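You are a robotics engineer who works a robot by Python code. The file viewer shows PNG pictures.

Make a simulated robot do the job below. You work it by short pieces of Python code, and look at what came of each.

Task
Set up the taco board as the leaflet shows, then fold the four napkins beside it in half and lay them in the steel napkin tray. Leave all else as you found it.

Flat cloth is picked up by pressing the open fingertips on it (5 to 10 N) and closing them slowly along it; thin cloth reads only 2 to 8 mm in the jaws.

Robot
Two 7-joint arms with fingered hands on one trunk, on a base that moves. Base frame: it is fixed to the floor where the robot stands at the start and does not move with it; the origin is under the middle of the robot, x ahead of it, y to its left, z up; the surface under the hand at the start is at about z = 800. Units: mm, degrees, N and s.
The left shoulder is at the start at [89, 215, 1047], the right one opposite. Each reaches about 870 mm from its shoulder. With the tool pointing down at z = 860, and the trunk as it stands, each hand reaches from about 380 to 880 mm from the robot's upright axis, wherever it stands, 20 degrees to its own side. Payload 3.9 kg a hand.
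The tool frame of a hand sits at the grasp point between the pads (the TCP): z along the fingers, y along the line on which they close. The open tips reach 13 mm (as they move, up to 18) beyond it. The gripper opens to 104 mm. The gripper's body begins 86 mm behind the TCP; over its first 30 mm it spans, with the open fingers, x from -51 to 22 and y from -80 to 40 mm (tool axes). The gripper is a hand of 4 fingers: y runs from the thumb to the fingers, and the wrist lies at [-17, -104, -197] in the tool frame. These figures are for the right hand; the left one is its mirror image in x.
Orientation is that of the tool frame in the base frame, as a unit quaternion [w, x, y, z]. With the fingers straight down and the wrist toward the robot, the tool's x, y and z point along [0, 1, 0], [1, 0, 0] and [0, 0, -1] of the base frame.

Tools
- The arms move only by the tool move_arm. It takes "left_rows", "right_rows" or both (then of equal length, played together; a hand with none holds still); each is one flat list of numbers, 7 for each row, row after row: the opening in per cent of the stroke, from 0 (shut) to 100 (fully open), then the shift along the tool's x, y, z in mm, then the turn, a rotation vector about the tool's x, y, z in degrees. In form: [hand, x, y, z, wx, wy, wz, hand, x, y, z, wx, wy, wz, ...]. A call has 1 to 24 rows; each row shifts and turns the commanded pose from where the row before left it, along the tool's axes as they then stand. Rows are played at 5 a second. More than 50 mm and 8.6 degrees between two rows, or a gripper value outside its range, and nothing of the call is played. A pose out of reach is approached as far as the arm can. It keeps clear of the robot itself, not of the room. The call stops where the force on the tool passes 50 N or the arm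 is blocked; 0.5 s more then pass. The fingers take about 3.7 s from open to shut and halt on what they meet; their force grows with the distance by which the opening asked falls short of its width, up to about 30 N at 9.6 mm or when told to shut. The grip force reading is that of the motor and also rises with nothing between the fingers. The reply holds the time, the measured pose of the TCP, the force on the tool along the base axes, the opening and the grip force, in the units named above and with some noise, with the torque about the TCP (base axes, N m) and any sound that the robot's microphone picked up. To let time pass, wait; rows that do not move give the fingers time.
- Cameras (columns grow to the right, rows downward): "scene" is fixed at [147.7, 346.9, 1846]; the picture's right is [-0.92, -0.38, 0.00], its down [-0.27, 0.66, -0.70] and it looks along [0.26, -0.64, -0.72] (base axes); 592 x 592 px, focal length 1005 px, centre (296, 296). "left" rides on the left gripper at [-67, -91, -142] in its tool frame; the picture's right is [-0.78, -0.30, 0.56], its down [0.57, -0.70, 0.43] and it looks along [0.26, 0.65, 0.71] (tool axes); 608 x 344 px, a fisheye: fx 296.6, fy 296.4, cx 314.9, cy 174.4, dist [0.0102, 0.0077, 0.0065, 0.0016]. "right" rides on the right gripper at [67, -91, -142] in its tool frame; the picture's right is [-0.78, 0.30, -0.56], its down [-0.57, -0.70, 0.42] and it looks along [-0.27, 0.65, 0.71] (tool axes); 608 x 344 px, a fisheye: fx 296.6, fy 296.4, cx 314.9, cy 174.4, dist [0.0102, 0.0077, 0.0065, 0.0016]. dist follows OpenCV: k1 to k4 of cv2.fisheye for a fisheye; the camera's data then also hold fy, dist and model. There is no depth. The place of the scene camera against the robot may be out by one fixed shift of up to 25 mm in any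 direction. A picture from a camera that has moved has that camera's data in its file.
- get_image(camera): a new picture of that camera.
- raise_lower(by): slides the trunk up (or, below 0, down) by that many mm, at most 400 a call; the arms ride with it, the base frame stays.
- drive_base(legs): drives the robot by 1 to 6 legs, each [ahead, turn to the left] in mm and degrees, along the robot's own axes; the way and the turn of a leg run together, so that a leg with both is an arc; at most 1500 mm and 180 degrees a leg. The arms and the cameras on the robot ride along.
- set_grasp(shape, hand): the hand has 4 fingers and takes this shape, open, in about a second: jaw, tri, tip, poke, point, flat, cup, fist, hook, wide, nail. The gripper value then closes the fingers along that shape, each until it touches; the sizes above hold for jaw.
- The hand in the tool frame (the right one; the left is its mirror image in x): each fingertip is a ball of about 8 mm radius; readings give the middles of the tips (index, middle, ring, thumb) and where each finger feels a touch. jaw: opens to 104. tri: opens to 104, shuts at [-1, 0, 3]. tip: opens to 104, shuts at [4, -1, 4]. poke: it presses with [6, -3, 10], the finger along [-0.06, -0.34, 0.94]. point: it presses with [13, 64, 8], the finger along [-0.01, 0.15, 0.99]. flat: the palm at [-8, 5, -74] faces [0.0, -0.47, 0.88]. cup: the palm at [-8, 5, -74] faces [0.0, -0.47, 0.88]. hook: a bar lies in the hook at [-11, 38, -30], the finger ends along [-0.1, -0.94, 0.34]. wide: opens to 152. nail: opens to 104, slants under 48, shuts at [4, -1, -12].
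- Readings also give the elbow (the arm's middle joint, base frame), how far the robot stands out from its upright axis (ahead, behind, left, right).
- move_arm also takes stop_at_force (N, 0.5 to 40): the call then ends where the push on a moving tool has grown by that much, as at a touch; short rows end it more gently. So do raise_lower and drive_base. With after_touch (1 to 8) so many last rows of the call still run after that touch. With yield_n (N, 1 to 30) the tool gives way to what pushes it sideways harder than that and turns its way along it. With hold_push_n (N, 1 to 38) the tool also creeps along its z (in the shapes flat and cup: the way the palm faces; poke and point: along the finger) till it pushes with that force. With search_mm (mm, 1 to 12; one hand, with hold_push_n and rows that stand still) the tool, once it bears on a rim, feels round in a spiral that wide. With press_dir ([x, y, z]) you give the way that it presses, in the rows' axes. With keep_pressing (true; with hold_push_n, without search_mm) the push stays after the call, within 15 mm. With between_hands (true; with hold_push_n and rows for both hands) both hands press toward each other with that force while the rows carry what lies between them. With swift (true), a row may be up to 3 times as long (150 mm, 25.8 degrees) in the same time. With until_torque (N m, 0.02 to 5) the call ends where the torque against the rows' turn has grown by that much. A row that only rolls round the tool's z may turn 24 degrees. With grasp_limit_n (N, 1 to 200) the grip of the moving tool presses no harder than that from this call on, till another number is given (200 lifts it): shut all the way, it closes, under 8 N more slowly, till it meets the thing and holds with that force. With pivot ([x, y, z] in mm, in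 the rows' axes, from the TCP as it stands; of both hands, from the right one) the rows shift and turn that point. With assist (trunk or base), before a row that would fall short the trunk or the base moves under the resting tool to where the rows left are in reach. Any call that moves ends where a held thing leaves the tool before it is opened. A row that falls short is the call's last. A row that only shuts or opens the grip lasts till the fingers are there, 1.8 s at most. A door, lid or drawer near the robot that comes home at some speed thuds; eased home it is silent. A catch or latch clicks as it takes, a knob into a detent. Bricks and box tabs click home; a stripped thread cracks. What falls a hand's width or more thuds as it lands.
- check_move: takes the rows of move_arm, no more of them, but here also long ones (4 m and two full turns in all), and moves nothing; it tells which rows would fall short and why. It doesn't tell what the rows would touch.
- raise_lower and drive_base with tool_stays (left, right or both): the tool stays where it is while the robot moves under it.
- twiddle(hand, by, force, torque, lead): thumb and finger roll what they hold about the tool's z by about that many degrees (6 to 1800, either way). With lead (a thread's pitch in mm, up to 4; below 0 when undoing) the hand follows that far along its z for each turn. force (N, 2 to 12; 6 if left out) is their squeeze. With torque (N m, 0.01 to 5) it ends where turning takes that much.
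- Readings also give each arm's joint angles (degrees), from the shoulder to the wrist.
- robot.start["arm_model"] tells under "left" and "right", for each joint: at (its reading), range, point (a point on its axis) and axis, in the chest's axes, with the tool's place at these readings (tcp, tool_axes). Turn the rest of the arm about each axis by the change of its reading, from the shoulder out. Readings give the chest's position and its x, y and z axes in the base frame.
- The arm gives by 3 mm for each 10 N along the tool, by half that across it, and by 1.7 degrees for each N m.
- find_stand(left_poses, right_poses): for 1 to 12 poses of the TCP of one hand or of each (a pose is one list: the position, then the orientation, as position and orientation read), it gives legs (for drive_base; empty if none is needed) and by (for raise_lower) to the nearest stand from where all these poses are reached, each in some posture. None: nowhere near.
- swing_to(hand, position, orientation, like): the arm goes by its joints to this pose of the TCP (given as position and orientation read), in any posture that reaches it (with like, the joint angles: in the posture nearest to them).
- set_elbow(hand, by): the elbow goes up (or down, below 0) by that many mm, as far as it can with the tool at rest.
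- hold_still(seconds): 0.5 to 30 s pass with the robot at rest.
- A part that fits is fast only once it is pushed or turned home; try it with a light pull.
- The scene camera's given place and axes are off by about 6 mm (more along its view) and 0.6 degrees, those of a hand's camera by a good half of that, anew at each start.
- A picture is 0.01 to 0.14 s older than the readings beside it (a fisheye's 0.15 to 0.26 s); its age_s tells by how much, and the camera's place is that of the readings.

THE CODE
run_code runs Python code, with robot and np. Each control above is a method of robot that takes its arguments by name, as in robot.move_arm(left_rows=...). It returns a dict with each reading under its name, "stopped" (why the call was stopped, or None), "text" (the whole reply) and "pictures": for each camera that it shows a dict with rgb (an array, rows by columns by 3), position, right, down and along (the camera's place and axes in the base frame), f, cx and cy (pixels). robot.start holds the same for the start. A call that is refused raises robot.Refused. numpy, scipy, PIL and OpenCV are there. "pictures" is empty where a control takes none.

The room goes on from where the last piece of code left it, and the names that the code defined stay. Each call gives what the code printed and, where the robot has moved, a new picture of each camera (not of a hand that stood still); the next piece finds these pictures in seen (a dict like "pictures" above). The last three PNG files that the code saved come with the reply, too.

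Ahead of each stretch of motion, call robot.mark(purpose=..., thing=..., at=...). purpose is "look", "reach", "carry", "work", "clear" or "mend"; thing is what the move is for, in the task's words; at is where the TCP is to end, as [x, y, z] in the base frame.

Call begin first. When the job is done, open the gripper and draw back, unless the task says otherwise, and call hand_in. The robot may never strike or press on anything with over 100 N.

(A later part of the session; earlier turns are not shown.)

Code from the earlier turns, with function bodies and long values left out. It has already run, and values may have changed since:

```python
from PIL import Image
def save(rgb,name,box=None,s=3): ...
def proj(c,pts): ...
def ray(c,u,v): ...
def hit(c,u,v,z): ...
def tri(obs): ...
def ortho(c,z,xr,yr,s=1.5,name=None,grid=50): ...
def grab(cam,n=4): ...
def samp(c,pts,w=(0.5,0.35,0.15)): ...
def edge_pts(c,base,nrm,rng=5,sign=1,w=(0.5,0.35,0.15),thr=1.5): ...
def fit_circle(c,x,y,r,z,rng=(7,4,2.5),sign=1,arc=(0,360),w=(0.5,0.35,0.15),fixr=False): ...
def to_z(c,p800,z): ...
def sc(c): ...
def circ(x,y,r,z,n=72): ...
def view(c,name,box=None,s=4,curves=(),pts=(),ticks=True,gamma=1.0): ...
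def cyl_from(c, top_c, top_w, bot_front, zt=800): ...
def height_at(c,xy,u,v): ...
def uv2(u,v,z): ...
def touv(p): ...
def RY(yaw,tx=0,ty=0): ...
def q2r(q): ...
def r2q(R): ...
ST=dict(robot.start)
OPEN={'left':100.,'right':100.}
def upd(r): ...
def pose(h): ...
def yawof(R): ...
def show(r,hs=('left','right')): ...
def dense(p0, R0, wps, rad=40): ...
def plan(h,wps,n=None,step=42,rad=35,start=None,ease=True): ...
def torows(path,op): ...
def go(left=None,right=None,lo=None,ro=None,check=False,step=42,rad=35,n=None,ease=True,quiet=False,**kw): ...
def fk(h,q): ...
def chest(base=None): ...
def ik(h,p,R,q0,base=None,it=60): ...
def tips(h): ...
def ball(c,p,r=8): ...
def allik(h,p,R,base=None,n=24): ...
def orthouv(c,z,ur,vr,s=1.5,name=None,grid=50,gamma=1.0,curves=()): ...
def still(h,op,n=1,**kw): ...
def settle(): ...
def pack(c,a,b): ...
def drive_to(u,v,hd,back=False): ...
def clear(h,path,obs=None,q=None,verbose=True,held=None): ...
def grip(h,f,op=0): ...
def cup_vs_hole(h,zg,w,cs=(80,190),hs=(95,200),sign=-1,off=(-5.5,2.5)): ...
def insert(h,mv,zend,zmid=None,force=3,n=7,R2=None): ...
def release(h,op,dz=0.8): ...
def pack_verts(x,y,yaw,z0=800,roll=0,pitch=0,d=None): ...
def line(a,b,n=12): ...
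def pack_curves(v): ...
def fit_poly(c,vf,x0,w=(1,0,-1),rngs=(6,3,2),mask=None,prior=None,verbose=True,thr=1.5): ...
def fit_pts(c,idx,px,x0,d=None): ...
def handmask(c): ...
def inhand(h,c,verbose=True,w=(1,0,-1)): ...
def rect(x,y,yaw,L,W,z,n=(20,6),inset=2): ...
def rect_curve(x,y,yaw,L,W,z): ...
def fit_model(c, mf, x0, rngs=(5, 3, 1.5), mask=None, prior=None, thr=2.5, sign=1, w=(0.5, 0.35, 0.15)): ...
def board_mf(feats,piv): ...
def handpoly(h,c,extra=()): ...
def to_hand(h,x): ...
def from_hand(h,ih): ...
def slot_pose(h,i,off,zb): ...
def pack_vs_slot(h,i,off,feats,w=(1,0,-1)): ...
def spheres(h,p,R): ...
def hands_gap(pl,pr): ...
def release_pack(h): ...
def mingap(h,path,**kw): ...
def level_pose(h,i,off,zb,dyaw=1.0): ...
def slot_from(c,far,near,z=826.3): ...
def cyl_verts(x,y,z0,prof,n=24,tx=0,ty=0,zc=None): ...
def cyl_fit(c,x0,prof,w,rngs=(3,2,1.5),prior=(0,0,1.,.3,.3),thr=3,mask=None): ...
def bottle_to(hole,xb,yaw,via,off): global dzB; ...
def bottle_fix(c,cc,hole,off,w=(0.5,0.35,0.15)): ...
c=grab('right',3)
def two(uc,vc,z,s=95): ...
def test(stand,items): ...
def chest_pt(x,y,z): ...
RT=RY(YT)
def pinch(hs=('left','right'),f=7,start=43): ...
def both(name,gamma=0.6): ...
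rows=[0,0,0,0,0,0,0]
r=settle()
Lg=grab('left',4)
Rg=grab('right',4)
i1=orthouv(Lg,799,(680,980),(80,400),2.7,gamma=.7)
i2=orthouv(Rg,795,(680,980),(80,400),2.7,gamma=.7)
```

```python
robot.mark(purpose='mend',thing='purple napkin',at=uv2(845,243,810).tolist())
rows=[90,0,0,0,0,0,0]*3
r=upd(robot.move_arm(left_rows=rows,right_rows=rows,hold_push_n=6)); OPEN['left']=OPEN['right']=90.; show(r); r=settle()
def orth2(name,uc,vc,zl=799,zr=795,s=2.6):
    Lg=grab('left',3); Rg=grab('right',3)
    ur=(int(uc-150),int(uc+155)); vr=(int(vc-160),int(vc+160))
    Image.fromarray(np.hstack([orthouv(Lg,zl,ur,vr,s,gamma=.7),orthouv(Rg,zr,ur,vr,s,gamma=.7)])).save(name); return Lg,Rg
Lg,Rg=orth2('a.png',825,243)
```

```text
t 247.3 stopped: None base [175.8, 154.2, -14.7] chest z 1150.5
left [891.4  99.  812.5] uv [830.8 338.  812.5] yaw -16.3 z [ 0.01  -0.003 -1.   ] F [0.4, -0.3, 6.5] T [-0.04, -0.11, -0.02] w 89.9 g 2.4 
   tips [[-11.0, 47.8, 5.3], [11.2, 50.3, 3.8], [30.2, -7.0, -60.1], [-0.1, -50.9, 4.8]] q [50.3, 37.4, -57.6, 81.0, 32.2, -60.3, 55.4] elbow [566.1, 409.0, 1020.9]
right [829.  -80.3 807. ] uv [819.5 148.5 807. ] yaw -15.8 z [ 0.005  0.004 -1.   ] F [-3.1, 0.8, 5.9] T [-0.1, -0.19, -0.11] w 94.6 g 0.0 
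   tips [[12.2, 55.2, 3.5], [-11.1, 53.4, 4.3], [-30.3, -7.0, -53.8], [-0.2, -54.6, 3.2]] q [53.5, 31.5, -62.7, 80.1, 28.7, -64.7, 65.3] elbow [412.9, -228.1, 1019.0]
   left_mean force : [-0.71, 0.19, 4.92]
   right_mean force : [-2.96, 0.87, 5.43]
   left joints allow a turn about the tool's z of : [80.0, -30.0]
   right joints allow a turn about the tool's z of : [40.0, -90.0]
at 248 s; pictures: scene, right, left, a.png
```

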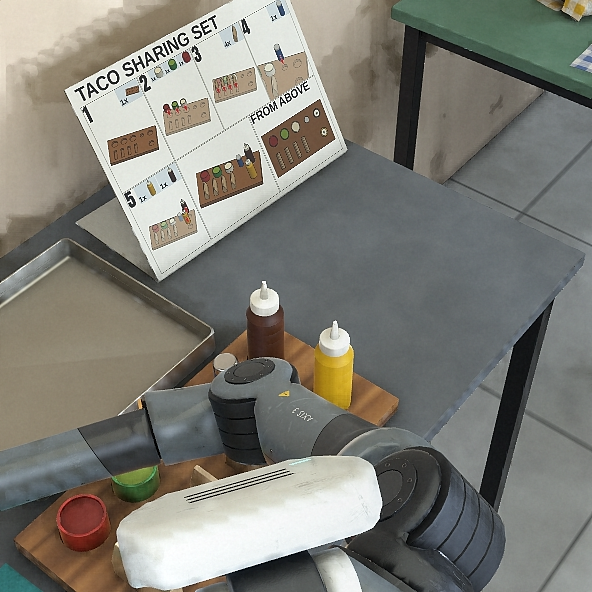

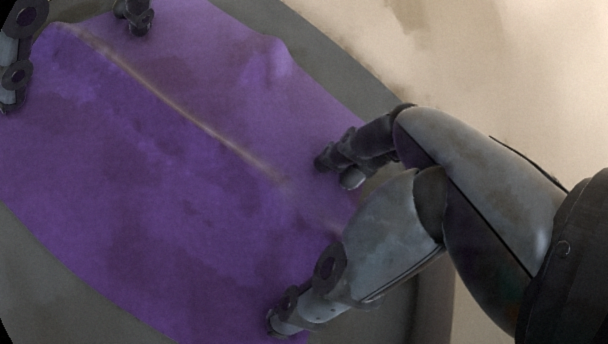

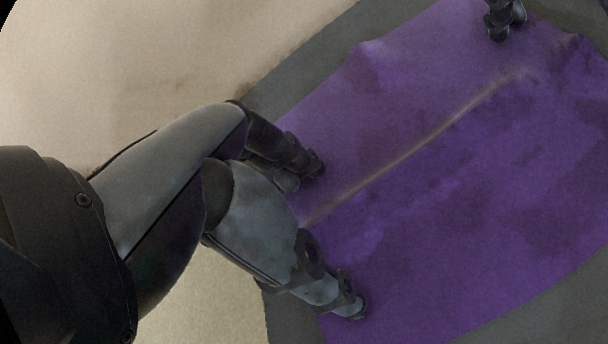

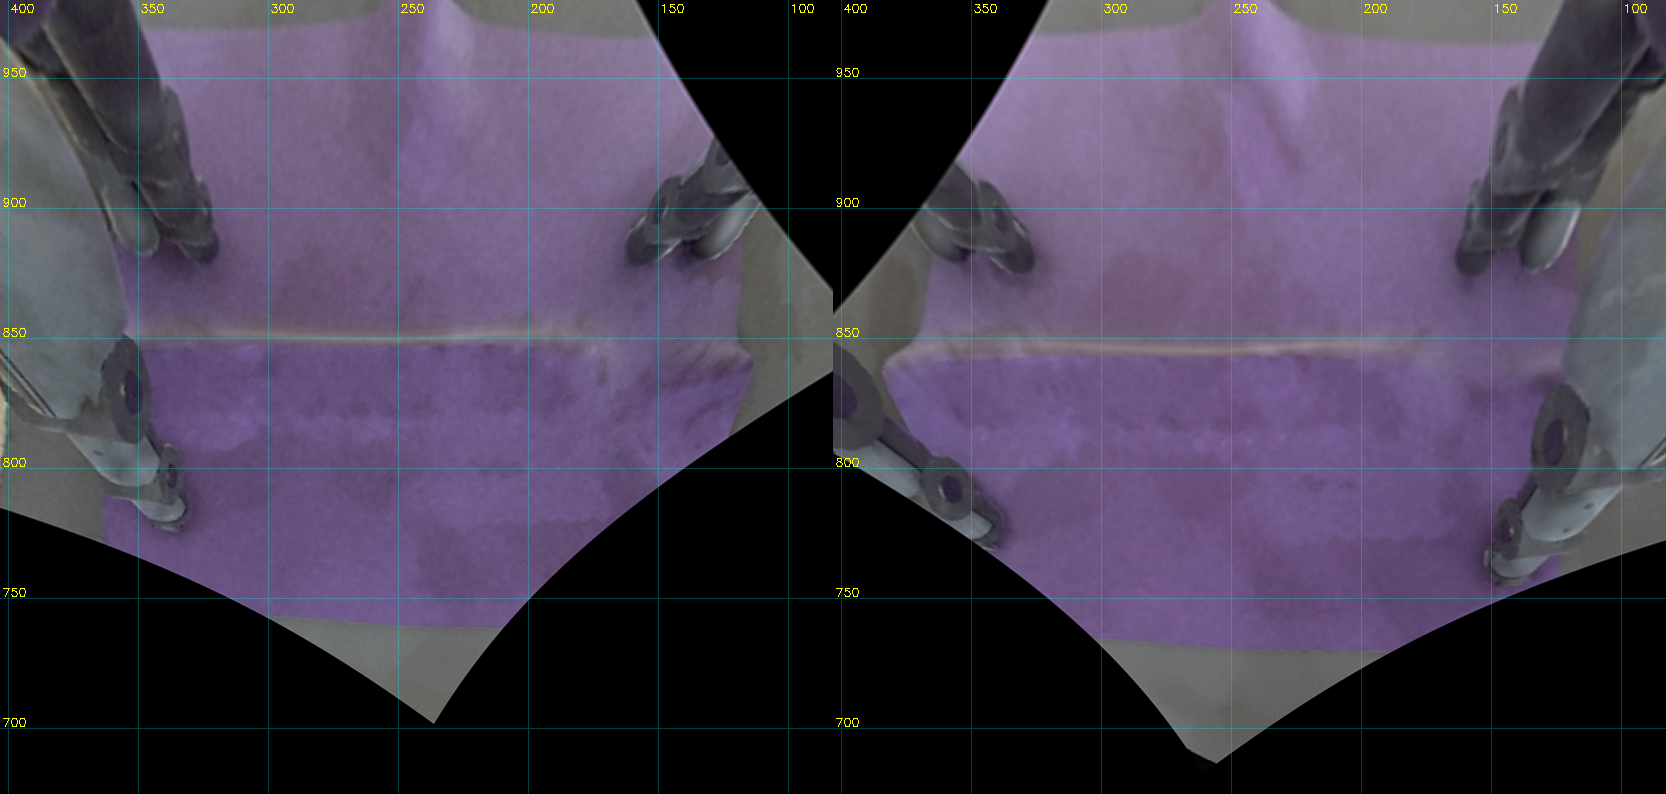

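```python
pl,pr=pose('left')[0],pose('right')[0]
tl=uv2(858,340,816); tr=uv2(848.5,146,811.5)
r=go(left=[(pl+[0,0,22],RT),(tl+[0,0,20],RT),(tl,RT)],right=[(pr+[0,0,22],RT),(tr+[0,0,20],RT),(tr,RT)],lo=[90]*2+[44]*12,ro=[90]*2+[44]*12,n=14,rad=10,quiet=True,ease=False,grasp_limit_n=14)
r=still(('left','right'),44,5,hold_push_n=5); show(r)
Lg,Rg=orth2('a.png',850,243)
```

```text
t 252.5 stopped: None base [175.7, 154.2, -14.7] chest z 1150.3
left [918.2  93.9 812.9] uv [857.9 340.4 812.9] yaw -15.5 z [-0.002  0.003 -1.   ] F [0.2, 0.8, 4.2] T [-0.05, -0.11, 0.01] w 45.6 g 0.0 
   tips [[-11.1, 29.5, 4.2], [10.5, 31.4, 3.5], [30.2, -7.4, -53.9], [-0.3, -30.6, 3.1]] q [54.0, 33.4, -57.4, 71.8, 35.0, -58.7, 51.6] elbow [574.0, 383.1, 1028.1]
right [857.6 -91.5 807.4] uv [850.1 145.5 807.4] yaw -15.8 z [-0.007  0.002 -1.   ] F [-0.5, -0.8, 3.6] T [-0.02, -0.09, 0.0] w 45.6 g 0.0 
   tips [[9.8, 29.3, 3.8], [-10.4, 31.5, 3.7], [-30.3, -7.0, -53.8], [-0.1, -31.9, 2.6]] q [56.8, 27.7, -62.0, 70.4, 31.9, -61.8, 60.5] elbow [430.3, -208.9, 1027.0]
   left_mean force : [0.57, 0.04, 4.19]
   right_mean force : [-0.2, -0.36, 4.12]
   left joints allow a turn about the tool's z of : [60.0, -30.0]
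   right joints allow a turn about the tool's z of : [40.0, -70.0]
at 253 s; pictures: scene, right, left, a.png
```

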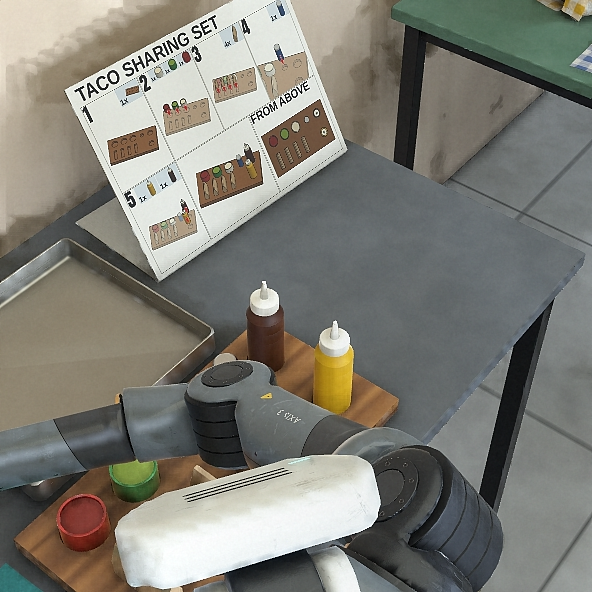

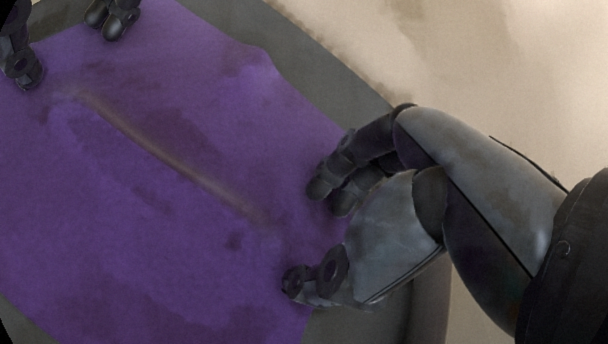

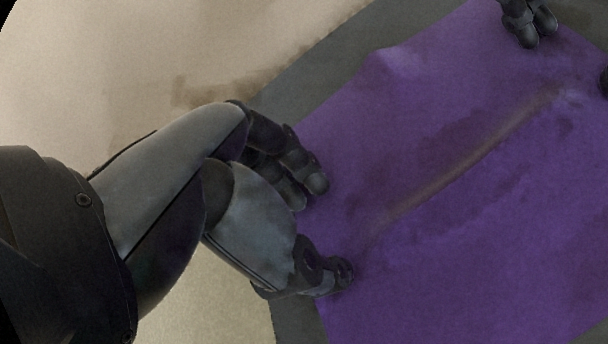

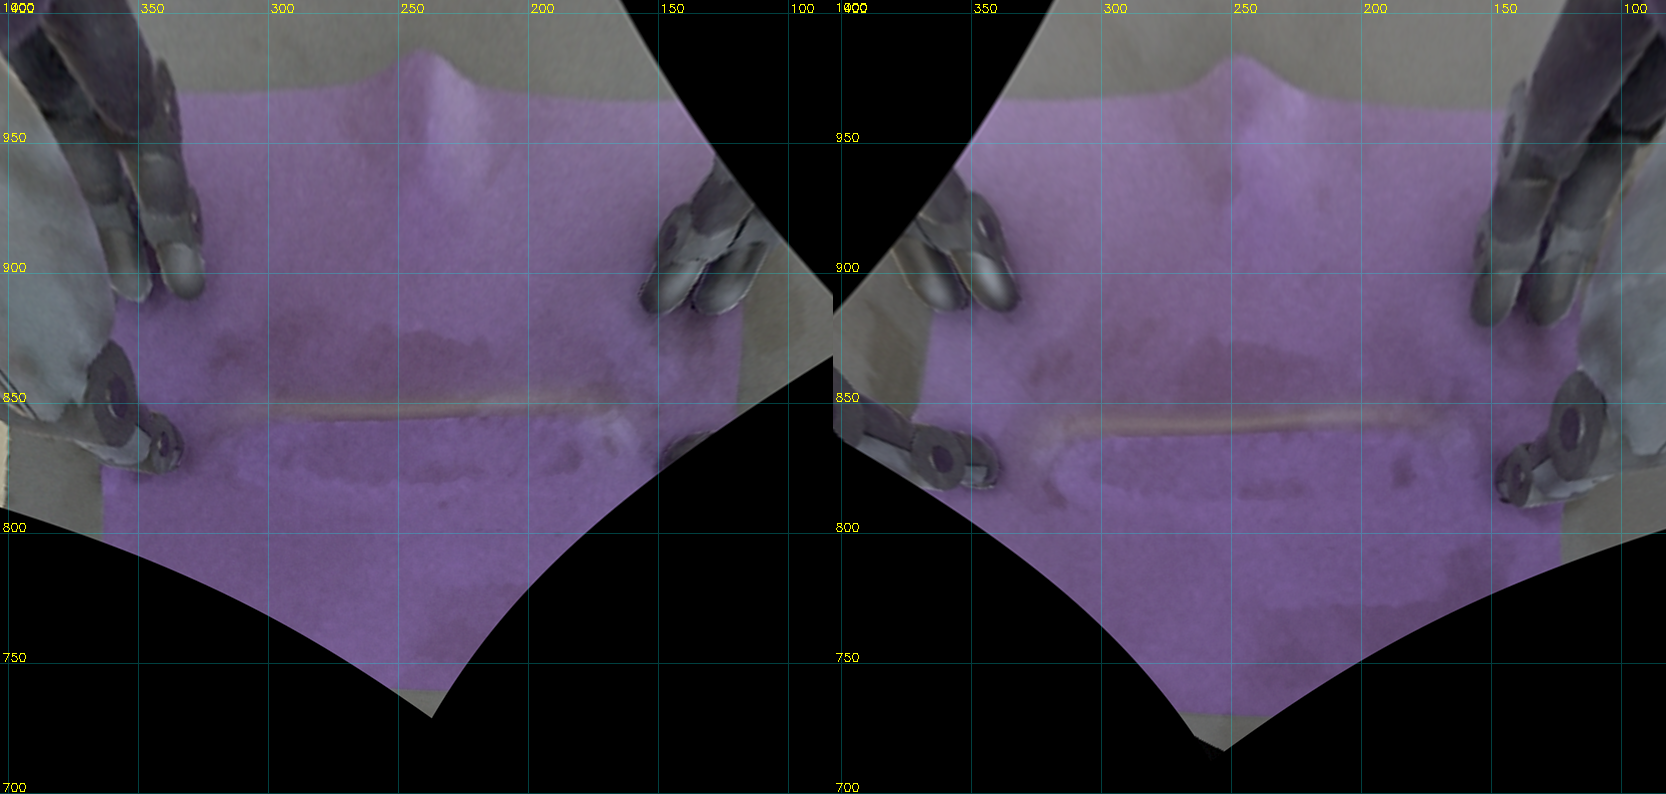

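```python
robot.mark(purpose='work',thing='purple napkin',at=uv2(854,243,810).tolist())
rows=[0,0,0,0,0,0,0]
r=upd(robot.move_arm(left_rows=rows,right_rows=rows,hold_push_n=6,grasp_limit_n=7)); OPEN['left']=OPEN['right']=0.; show(r)
r=settle(); show(r)
Lg,Rg=orth2('a.png',850,243)
```

```text
t 255.6 stopped: None base [175.7, 154.2, -14.7] chest z 1150.4
left [917.5  92.6 814.2] uv [857.6 338.9 814.2] yaw -15.7 z [-0.002  0.003 -1.   ] F [0.6, -1.3, 4.9] T [-0.04, -0.04, 0.0] w 6.4 g 7.3 
   tips [[-9.0, 23.1, 3.9], [11.2, 14.7, 4.1], [30.3, -6.7, -57.8], [-1.1, 1.8, 1.9]] q [54.0, 33.4, -57.3, 71.8, 35.1, -58.8, 51.5] elbow [574.0, 383.1, 1028.1]
right [855.4 -90.1 806.5] uv [847.6 146.2 806.5] yaw -15.7 z [-0.006  0.005 -1.   ] F [-4.2, 1.7, 5.9] T [0.01, 0.08, -0.03] w 2.0 g 6.9 
   tips [[5.6, 1.0, 1.8], [-11.1, -3.7, 1.6], [-30.2, -7.0, -61.7], [0.2, -14.1, 1.9]] q [56.6, 27.6, -62.0, 70.6, 31.8, -61.7, 60.6] elbow [429.0, -210.0, 1026.0]
   left joints allow a turn about the tool's z of : [60.0, -30.0]
   right joints allow a turn about the tool's z of : [40.0, -70.0]
t 256.4 stopped: None base [175.8, 154.2, -14.7] chest z 1150.4
left [917.6  92.8 814.2] uv [857.7 339.1 814.2] yaw -15.7 z [-0.003  0.    -1.   ] F [0.8, -1.7, 4.5] T [-0.03, -0.05, 0.0] w 6.9 g 7.8 
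   tips [[-9.0, 23.1, 3.9], [11.2, 14.7, 4.1], [30.2, -6.1, -64.0], [-0.4, 2.1, 0.2]] q [53.9, 33.4, -57.3, 71.8, 35.0, -58.7, 51.6] elbow [574.0, 383.1, 1028.1]
right [855.4 -90.  806.5] uv [847.6 146.3 806.5] yaw -15.6 z [-0.008  0.004 -1.   ] F [-5.0, 1.5, 7.0] T [0.05, 0.08, -0.01] w 1.3 g 7.3 
   tips [[7.5, 0.0, 2.7], [-11.1, -3.7, 1.6], [-30.2, -4.9, -64.2], [0.2, -14.1, 1.9]] q [56.6, 27.6, -62.0, 70.6, 31.9, -61.7, 60.5] elbow [429.0, -210.0, 1026.0]
   left_mean force : [0.77, -1.61, 4.59]
   right_mean force : [-5.01, 1.64, 6.89]
at 256 s; pictures: scene, right, left, a.png
```

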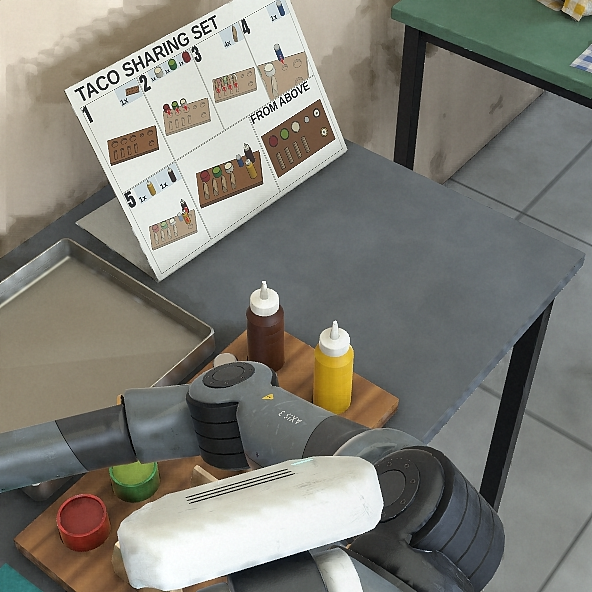

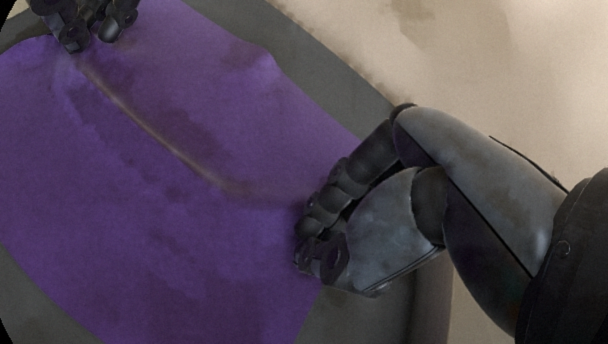

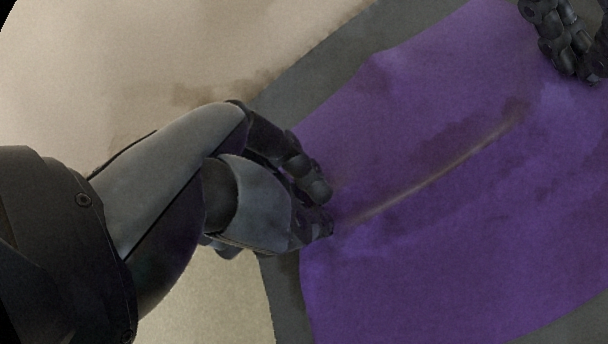

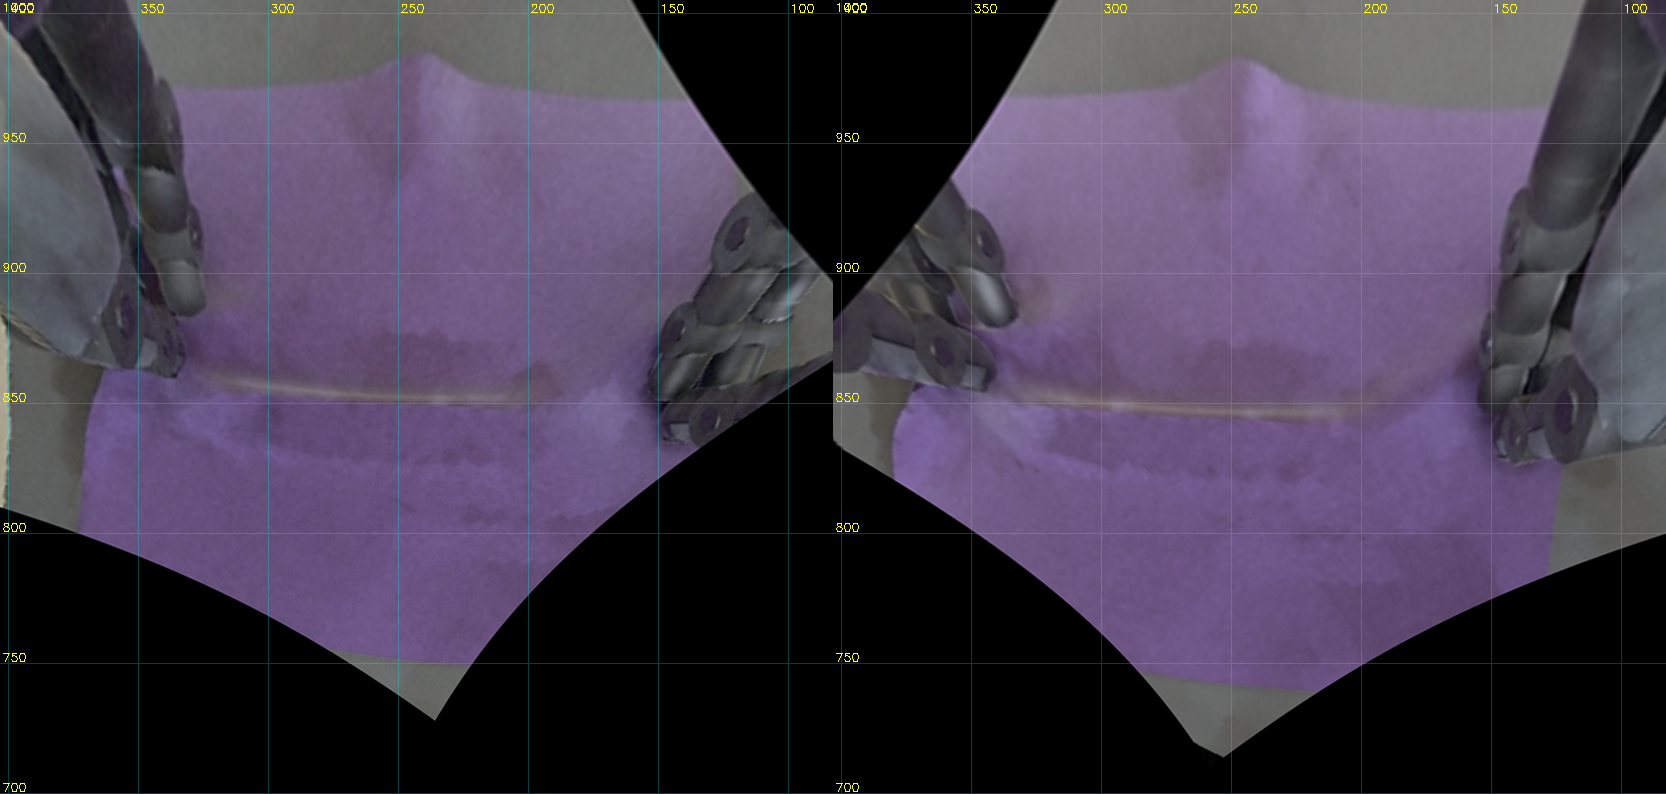

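```python
robot.mark(purpose='mend',thing='purple napkin',at=uv2(872,243,810).tolist())
pl,pr=pose('left')[0],pose('right')[0]
r=go(left=[(pl+[0,0,20],RT),(uv2(868,340,865),RT)],right=[(pr+[0,0,20],RT),(uv2(858,146,860),RT)],lo=84,ro=84,n=9,rad=10,quiet=True,grasp_limit_n=14)
r=still(('left','right'),84,1); r=settle(); show(r)
Lg,Rg=orth2('a.png',850,243,zl=798,zr=794)
```

```text
t 259.6 stopped: None base [175.7, 154.2, -14.7] chest z 1150.4
left [928.9  92.2 860.8] uv [868.7 341.6 860.8] yaw -15.5 z [-0.005  0.004 -1.   ] F [-0.2, 0.2, 0.0] T [-0.04, -0.01, 0.0] w 87.5 g 0.1 
   tips [[-10.2, 51.3, 3.9], [11.5, 51.9, 4.2], [30.1, -7.1, -53.8], [-0.4, -52.2, 2.8]] q [57.4, 34.5, -54.6, 73.2, 38.4, -63.3, 49.0] elbow [582.8, 382.1, 1046.0]
right [867.8 -94.3 855. ] uv [860.7 145.5 855. ] yaw -15.7 z [ 0.002 -0.003 -1.   ] F [-0.5, 0.2, -0.4] T [-0.02, -0.11, -0.03] w 87.2 g 0.0 
   tips [[12.5, 51.5, 4.8], [-11.2, 52.2, 3.2], [-29.7, -7.2, -54.7], [0.0, -51.9, 2.8]] q [59.7, 29.0, -59.1, 72.7, 34.1, -65.9, 58.3] elbow [437.1, -213.9, 1044.0]
   left_mean force : [-0.27, 0.22, 0.07]
   right_mean force : [-0.41, 0.0, -0.53]
at 260 s; pictures: scene, right, left, a.png
```

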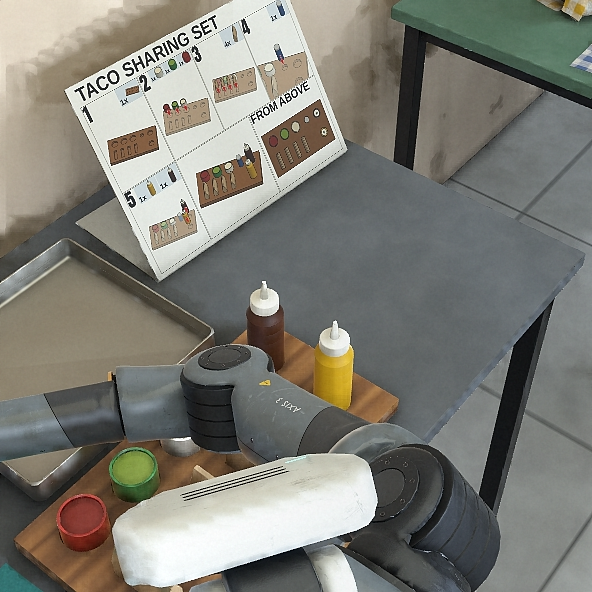

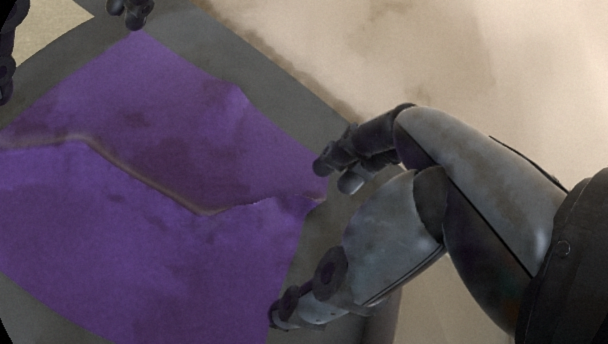

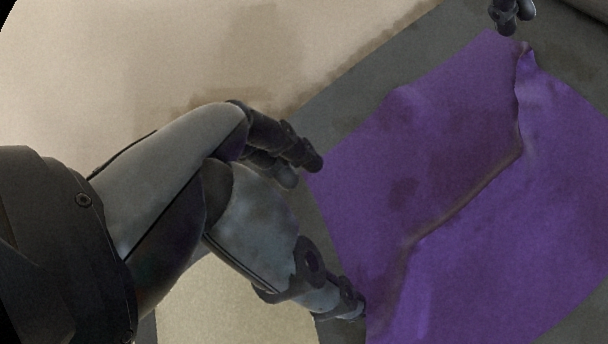

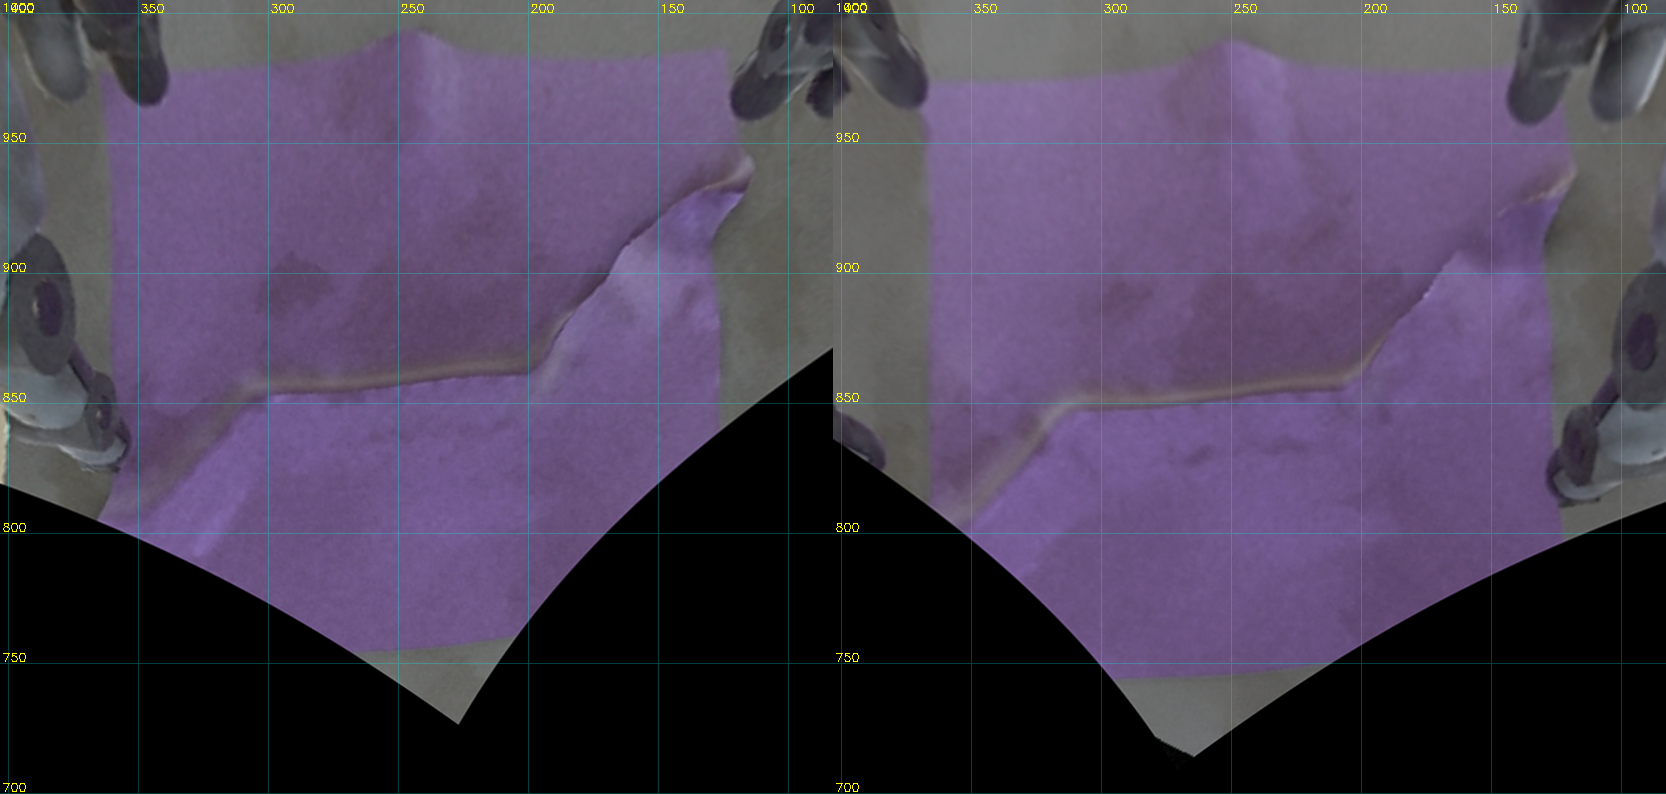

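```python
import inspect
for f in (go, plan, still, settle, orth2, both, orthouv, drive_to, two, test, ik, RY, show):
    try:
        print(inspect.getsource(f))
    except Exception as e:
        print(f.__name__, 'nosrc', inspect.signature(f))
both('now')
c=sc()
orthouv(c,797,(380,1060),(-380,730),1.0,'sc_o.png')
```

```text
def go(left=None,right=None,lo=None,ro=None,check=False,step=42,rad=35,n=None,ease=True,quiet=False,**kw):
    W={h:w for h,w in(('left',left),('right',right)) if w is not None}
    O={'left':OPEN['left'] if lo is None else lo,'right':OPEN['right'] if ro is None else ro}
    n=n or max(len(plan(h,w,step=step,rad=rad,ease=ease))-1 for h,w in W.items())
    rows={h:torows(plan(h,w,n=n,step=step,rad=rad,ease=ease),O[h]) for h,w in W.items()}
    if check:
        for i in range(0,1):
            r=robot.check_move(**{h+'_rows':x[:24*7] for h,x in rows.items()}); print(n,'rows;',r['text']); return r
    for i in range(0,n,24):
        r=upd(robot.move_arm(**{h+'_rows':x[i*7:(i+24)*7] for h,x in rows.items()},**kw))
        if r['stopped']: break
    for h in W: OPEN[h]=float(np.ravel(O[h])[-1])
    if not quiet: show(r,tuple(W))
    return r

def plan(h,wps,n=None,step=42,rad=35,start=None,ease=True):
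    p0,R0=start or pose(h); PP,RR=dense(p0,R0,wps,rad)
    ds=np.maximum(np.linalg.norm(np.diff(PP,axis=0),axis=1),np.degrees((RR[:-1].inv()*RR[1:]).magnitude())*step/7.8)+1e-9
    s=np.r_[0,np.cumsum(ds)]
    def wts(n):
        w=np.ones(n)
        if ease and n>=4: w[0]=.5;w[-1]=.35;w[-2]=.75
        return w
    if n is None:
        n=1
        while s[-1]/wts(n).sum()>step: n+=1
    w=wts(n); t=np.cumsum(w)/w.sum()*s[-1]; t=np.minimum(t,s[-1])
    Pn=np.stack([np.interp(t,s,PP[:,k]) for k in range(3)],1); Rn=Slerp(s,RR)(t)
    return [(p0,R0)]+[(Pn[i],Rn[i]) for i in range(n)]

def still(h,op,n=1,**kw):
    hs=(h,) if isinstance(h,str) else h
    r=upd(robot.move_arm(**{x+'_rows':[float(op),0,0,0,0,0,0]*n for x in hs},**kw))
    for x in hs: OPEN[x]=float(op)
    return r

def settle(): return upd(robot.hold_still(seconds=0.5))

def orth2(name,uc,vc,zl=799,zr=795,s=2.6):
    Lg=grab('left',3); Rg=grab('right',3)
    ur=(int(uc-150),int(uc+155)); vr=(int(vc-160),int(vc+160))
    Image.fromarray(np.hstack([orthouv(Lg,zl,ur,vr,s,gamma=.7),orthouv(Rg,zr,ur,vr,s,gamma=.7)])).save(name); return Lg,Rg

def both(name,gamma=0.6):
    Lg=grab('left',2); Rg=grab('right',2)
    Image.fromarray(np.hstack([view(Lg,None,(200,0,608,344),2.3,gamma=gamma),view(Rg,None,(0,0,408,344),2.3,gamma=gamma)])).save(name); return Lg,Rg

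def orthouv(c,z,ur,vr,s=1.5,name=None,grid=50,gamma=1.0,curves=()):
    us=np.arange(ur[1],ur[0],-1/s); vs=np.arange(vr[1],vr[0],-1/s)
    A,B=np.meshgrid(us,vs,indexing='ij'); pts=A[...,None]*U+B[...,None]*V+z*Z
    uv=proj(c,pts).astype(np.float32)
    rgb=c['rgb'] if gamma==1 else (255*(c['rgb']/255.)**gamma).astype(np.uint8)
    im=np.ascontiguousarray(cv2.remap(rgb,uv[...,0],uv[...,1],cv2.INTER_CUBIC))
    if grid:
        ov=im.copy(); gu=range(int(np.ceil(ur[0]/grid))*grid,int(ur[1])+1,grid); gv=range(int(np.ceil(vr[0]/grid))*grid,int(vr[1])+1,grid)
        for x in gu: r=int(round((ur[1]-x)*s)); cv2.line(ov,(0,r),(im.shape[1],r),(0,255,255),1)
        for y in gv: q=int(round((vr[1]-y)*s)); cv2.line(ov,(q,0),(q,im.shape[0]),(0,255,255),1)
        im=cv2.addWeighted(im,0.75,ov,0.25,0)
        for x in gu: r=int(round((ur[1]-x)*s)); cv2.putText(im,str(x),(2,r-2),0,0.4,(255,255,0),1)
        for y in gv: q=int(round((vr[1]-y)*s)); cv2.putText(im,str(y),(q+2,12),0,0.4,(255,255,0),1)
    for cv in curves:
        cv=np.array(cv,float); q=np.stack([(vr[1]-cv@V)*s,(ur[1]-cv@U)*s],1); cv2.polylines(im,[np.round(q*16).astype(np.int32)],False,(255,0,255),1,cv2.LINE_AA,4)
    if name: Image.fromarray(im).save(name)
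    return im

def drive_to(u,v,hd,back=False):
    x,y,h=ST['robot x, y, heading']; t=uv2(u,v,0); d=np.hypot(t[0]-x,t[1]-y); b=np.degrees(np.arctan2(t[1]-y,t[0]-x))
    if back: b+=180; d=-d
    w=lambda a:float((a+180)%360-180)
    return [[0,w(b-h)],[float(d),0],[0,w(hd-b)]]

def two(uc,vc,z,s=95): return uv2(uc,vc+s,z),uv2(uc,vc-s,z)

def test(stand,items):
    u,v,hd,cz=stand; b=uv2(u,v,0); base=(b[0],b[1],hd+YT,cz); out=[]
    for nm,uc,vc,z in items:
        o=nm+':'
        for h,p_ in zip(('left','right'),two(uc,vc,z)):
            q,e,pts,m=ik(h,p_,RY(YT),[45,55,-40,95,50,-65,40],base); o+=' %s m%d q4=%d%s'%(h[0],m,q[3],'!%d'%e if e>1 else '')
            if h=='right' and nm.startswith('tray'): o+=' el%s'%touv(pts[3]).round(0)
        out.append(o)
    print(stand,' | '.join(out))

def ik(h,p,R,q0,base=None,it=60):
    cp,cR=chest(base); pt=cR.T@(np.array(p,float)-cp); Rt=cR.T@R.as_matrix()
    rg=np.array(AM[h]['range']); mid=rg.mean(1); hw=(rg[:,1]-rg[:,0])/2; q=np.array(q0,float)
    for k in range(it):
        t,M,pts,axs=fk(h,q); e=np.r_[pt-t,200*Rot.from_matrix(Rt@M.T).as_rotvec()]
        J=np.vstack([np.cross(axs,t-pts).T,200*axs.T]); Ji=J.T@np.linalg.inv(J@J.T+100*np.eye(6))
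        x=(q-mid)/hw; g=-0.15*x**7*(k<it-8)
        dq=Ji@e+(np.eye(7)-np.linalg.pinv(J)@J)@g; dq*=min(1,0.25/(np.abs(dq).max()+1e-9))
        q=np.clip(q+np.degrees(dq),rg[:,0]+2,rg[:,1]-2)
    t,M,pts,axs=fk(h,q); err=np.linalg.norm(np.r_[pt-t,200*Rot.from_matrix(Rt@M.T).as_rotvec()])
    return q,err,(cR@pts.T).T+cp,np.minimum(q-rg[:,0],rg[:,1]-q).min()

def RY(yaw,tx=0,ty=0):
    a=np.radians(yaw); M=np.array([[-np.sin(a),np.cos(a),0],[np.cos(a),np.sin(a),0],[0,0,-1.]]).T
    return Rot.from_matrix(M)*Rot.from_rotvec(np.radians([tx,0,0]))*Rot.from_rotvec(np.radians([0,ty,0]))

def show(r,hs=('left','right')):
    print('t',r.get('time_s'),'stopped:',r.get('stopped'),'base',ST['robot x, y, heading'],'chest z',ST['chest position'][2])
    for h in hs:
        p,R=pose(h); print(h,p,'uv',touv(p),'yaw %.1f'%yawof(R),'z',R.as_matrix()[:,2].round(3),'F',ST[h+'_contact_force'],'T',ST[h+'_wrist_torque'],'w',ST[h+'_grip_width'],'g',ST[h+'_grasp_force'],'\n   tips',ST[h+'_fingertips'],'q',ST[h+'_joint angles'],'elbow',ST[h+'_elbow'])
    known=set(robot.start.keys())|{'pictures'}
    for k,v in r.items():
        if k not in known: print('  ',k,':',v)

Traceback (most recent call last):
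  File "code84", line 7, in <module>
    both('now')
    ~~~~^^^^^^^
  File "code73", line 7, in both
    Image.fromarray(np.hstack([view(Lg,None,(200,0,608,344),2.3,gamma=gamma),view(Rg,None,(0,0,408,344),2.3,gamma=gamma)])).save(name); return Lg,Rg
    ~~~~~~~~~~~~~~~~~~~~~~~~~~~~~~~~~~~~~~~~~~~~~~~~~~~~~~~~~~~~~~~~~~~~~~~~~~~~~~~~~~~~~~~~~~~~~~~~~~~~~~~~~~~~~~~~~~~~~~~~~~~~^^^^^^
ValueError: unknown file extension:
at 260 s; pictures: none, as the robot has not moved
```

```python
both('now.png')
c=sc()
orthouv(c,797,(380,1060),(-380,730),1.0,'sc_o.png')
orth2('o2.png',860,245)
show(ST)
print(robot.start['text'][:3000])
```

```text
Traceback (most recent call last):
  File "code85", line 2, in <module>
    c=sc()
TypeError: sc() missing 1 required positional argument: 'c'
at 260 s; pictures: now.png
```

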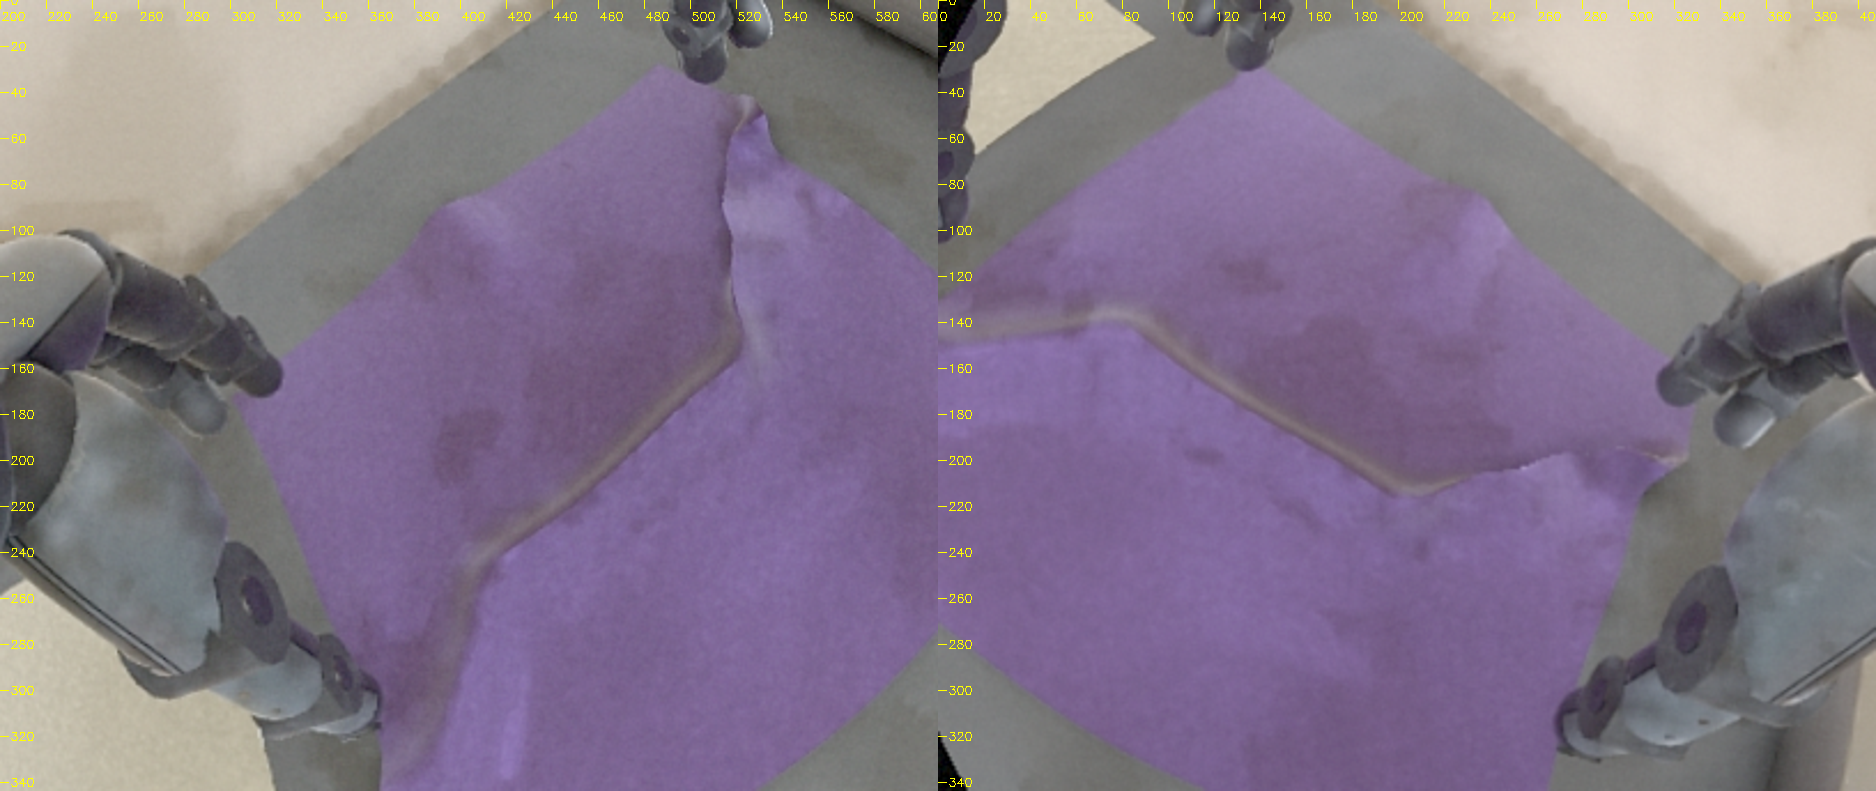

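```python
c=sc(grab('scene',3))
orthouv(c,797,(380,1060),(-380,730),1.0,'sc_o.png')
view(c,'sc_raw.png',(0,0,592,592),2)
orth2('o2.png',860,245)
show(ST)
```

```text
t 259.6 stopped: None base [175.7, 154.2, -14.7] chest z 1150.4
left [928.9  92.2 860.8] uv [868.7 341.6 860.8] yaw -15.5 z [-0.005  0.004 -1.   ] F [-0.2, 0.2, 0.0] T [-0.04, -0.01, 0.0] w 87.5 g 0.1 
   tips [[-10.2, 51.3, 3.9], [11.5, 51.9, 4.2], [30.1, -7.1, -53.8], [-0.4, -52.2, 2.8]] q [57.4, 34.5, -54.6, 73.2, 38.4, -63.3, 49.0] elbow [582.8, 382.1, 1046.0]
right [867.8 -94.3 855. ] uv [860.7 145.5 855. ] yaw -15.7 z [ 0.002 -0.003 -1.   ] F [-0.5, 0.2, -0.4] T [-0.02, -0.11, -0.03] w 87.2 g 0.0 
   tips [[12.5, 51.5, 4.8], [-11.2, 52.2, 3.2], [-29.7, -7.2, -54.7], [0.0, -51.9, 2.8]] q [59.7, 29.0, -59.1, 72.7, 34.1, -65.9, 58.3] elbow [437.1, -213.9, 1044.0]
   right joints allow a turn about the tool's z of : [40.0, -70.0]
   left_mean force : [-0.27, 0.22, 0.07]
   right_mean force : [-0.41, 0.0, -0.53]
   right_touch : [[6.8, 19.6, 4.2], [-11.0, 20.8, 4.4], None, [-1.4, -26.0, 3.5]]
   stopped in row 7 (right hand) : the force on the tool changed by as much as was asked; the commanded pose now lies on the row's line, as far along as the tool got
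   left joints allow a turn about the tool's z of : [60.0, -30.0]
   stopped in row 4 (right hand) : the force on the tool changed by as much as was asked; the commanded pose now lies on the row's line, as far along as the tool got
   left_touch : [None, None, None, [-4.4, -31.8, 13.3]]
   stopped in row 8 (left hand) : the force on the tool changed by as much as was asked; the commanded pose now lies on the row's line, as far along as the tool got
   stopped in row 8 (right hand) : the force on the tool changed by as much as was asked; the commanded pose now lies on the row's line, as far along as the tool got
   left hand out of reach, approached as far as the arm can : row 1
   stopped in row 1 (left hand) : the held thing left the tool; the commanded pose is now the measured one
   stopped in row 4 (left hand) : the held thing left the tool; the commanded pose is now the measured one
at 260 s; pictures: sc_o.png, sc_raw.png, o2.png
```

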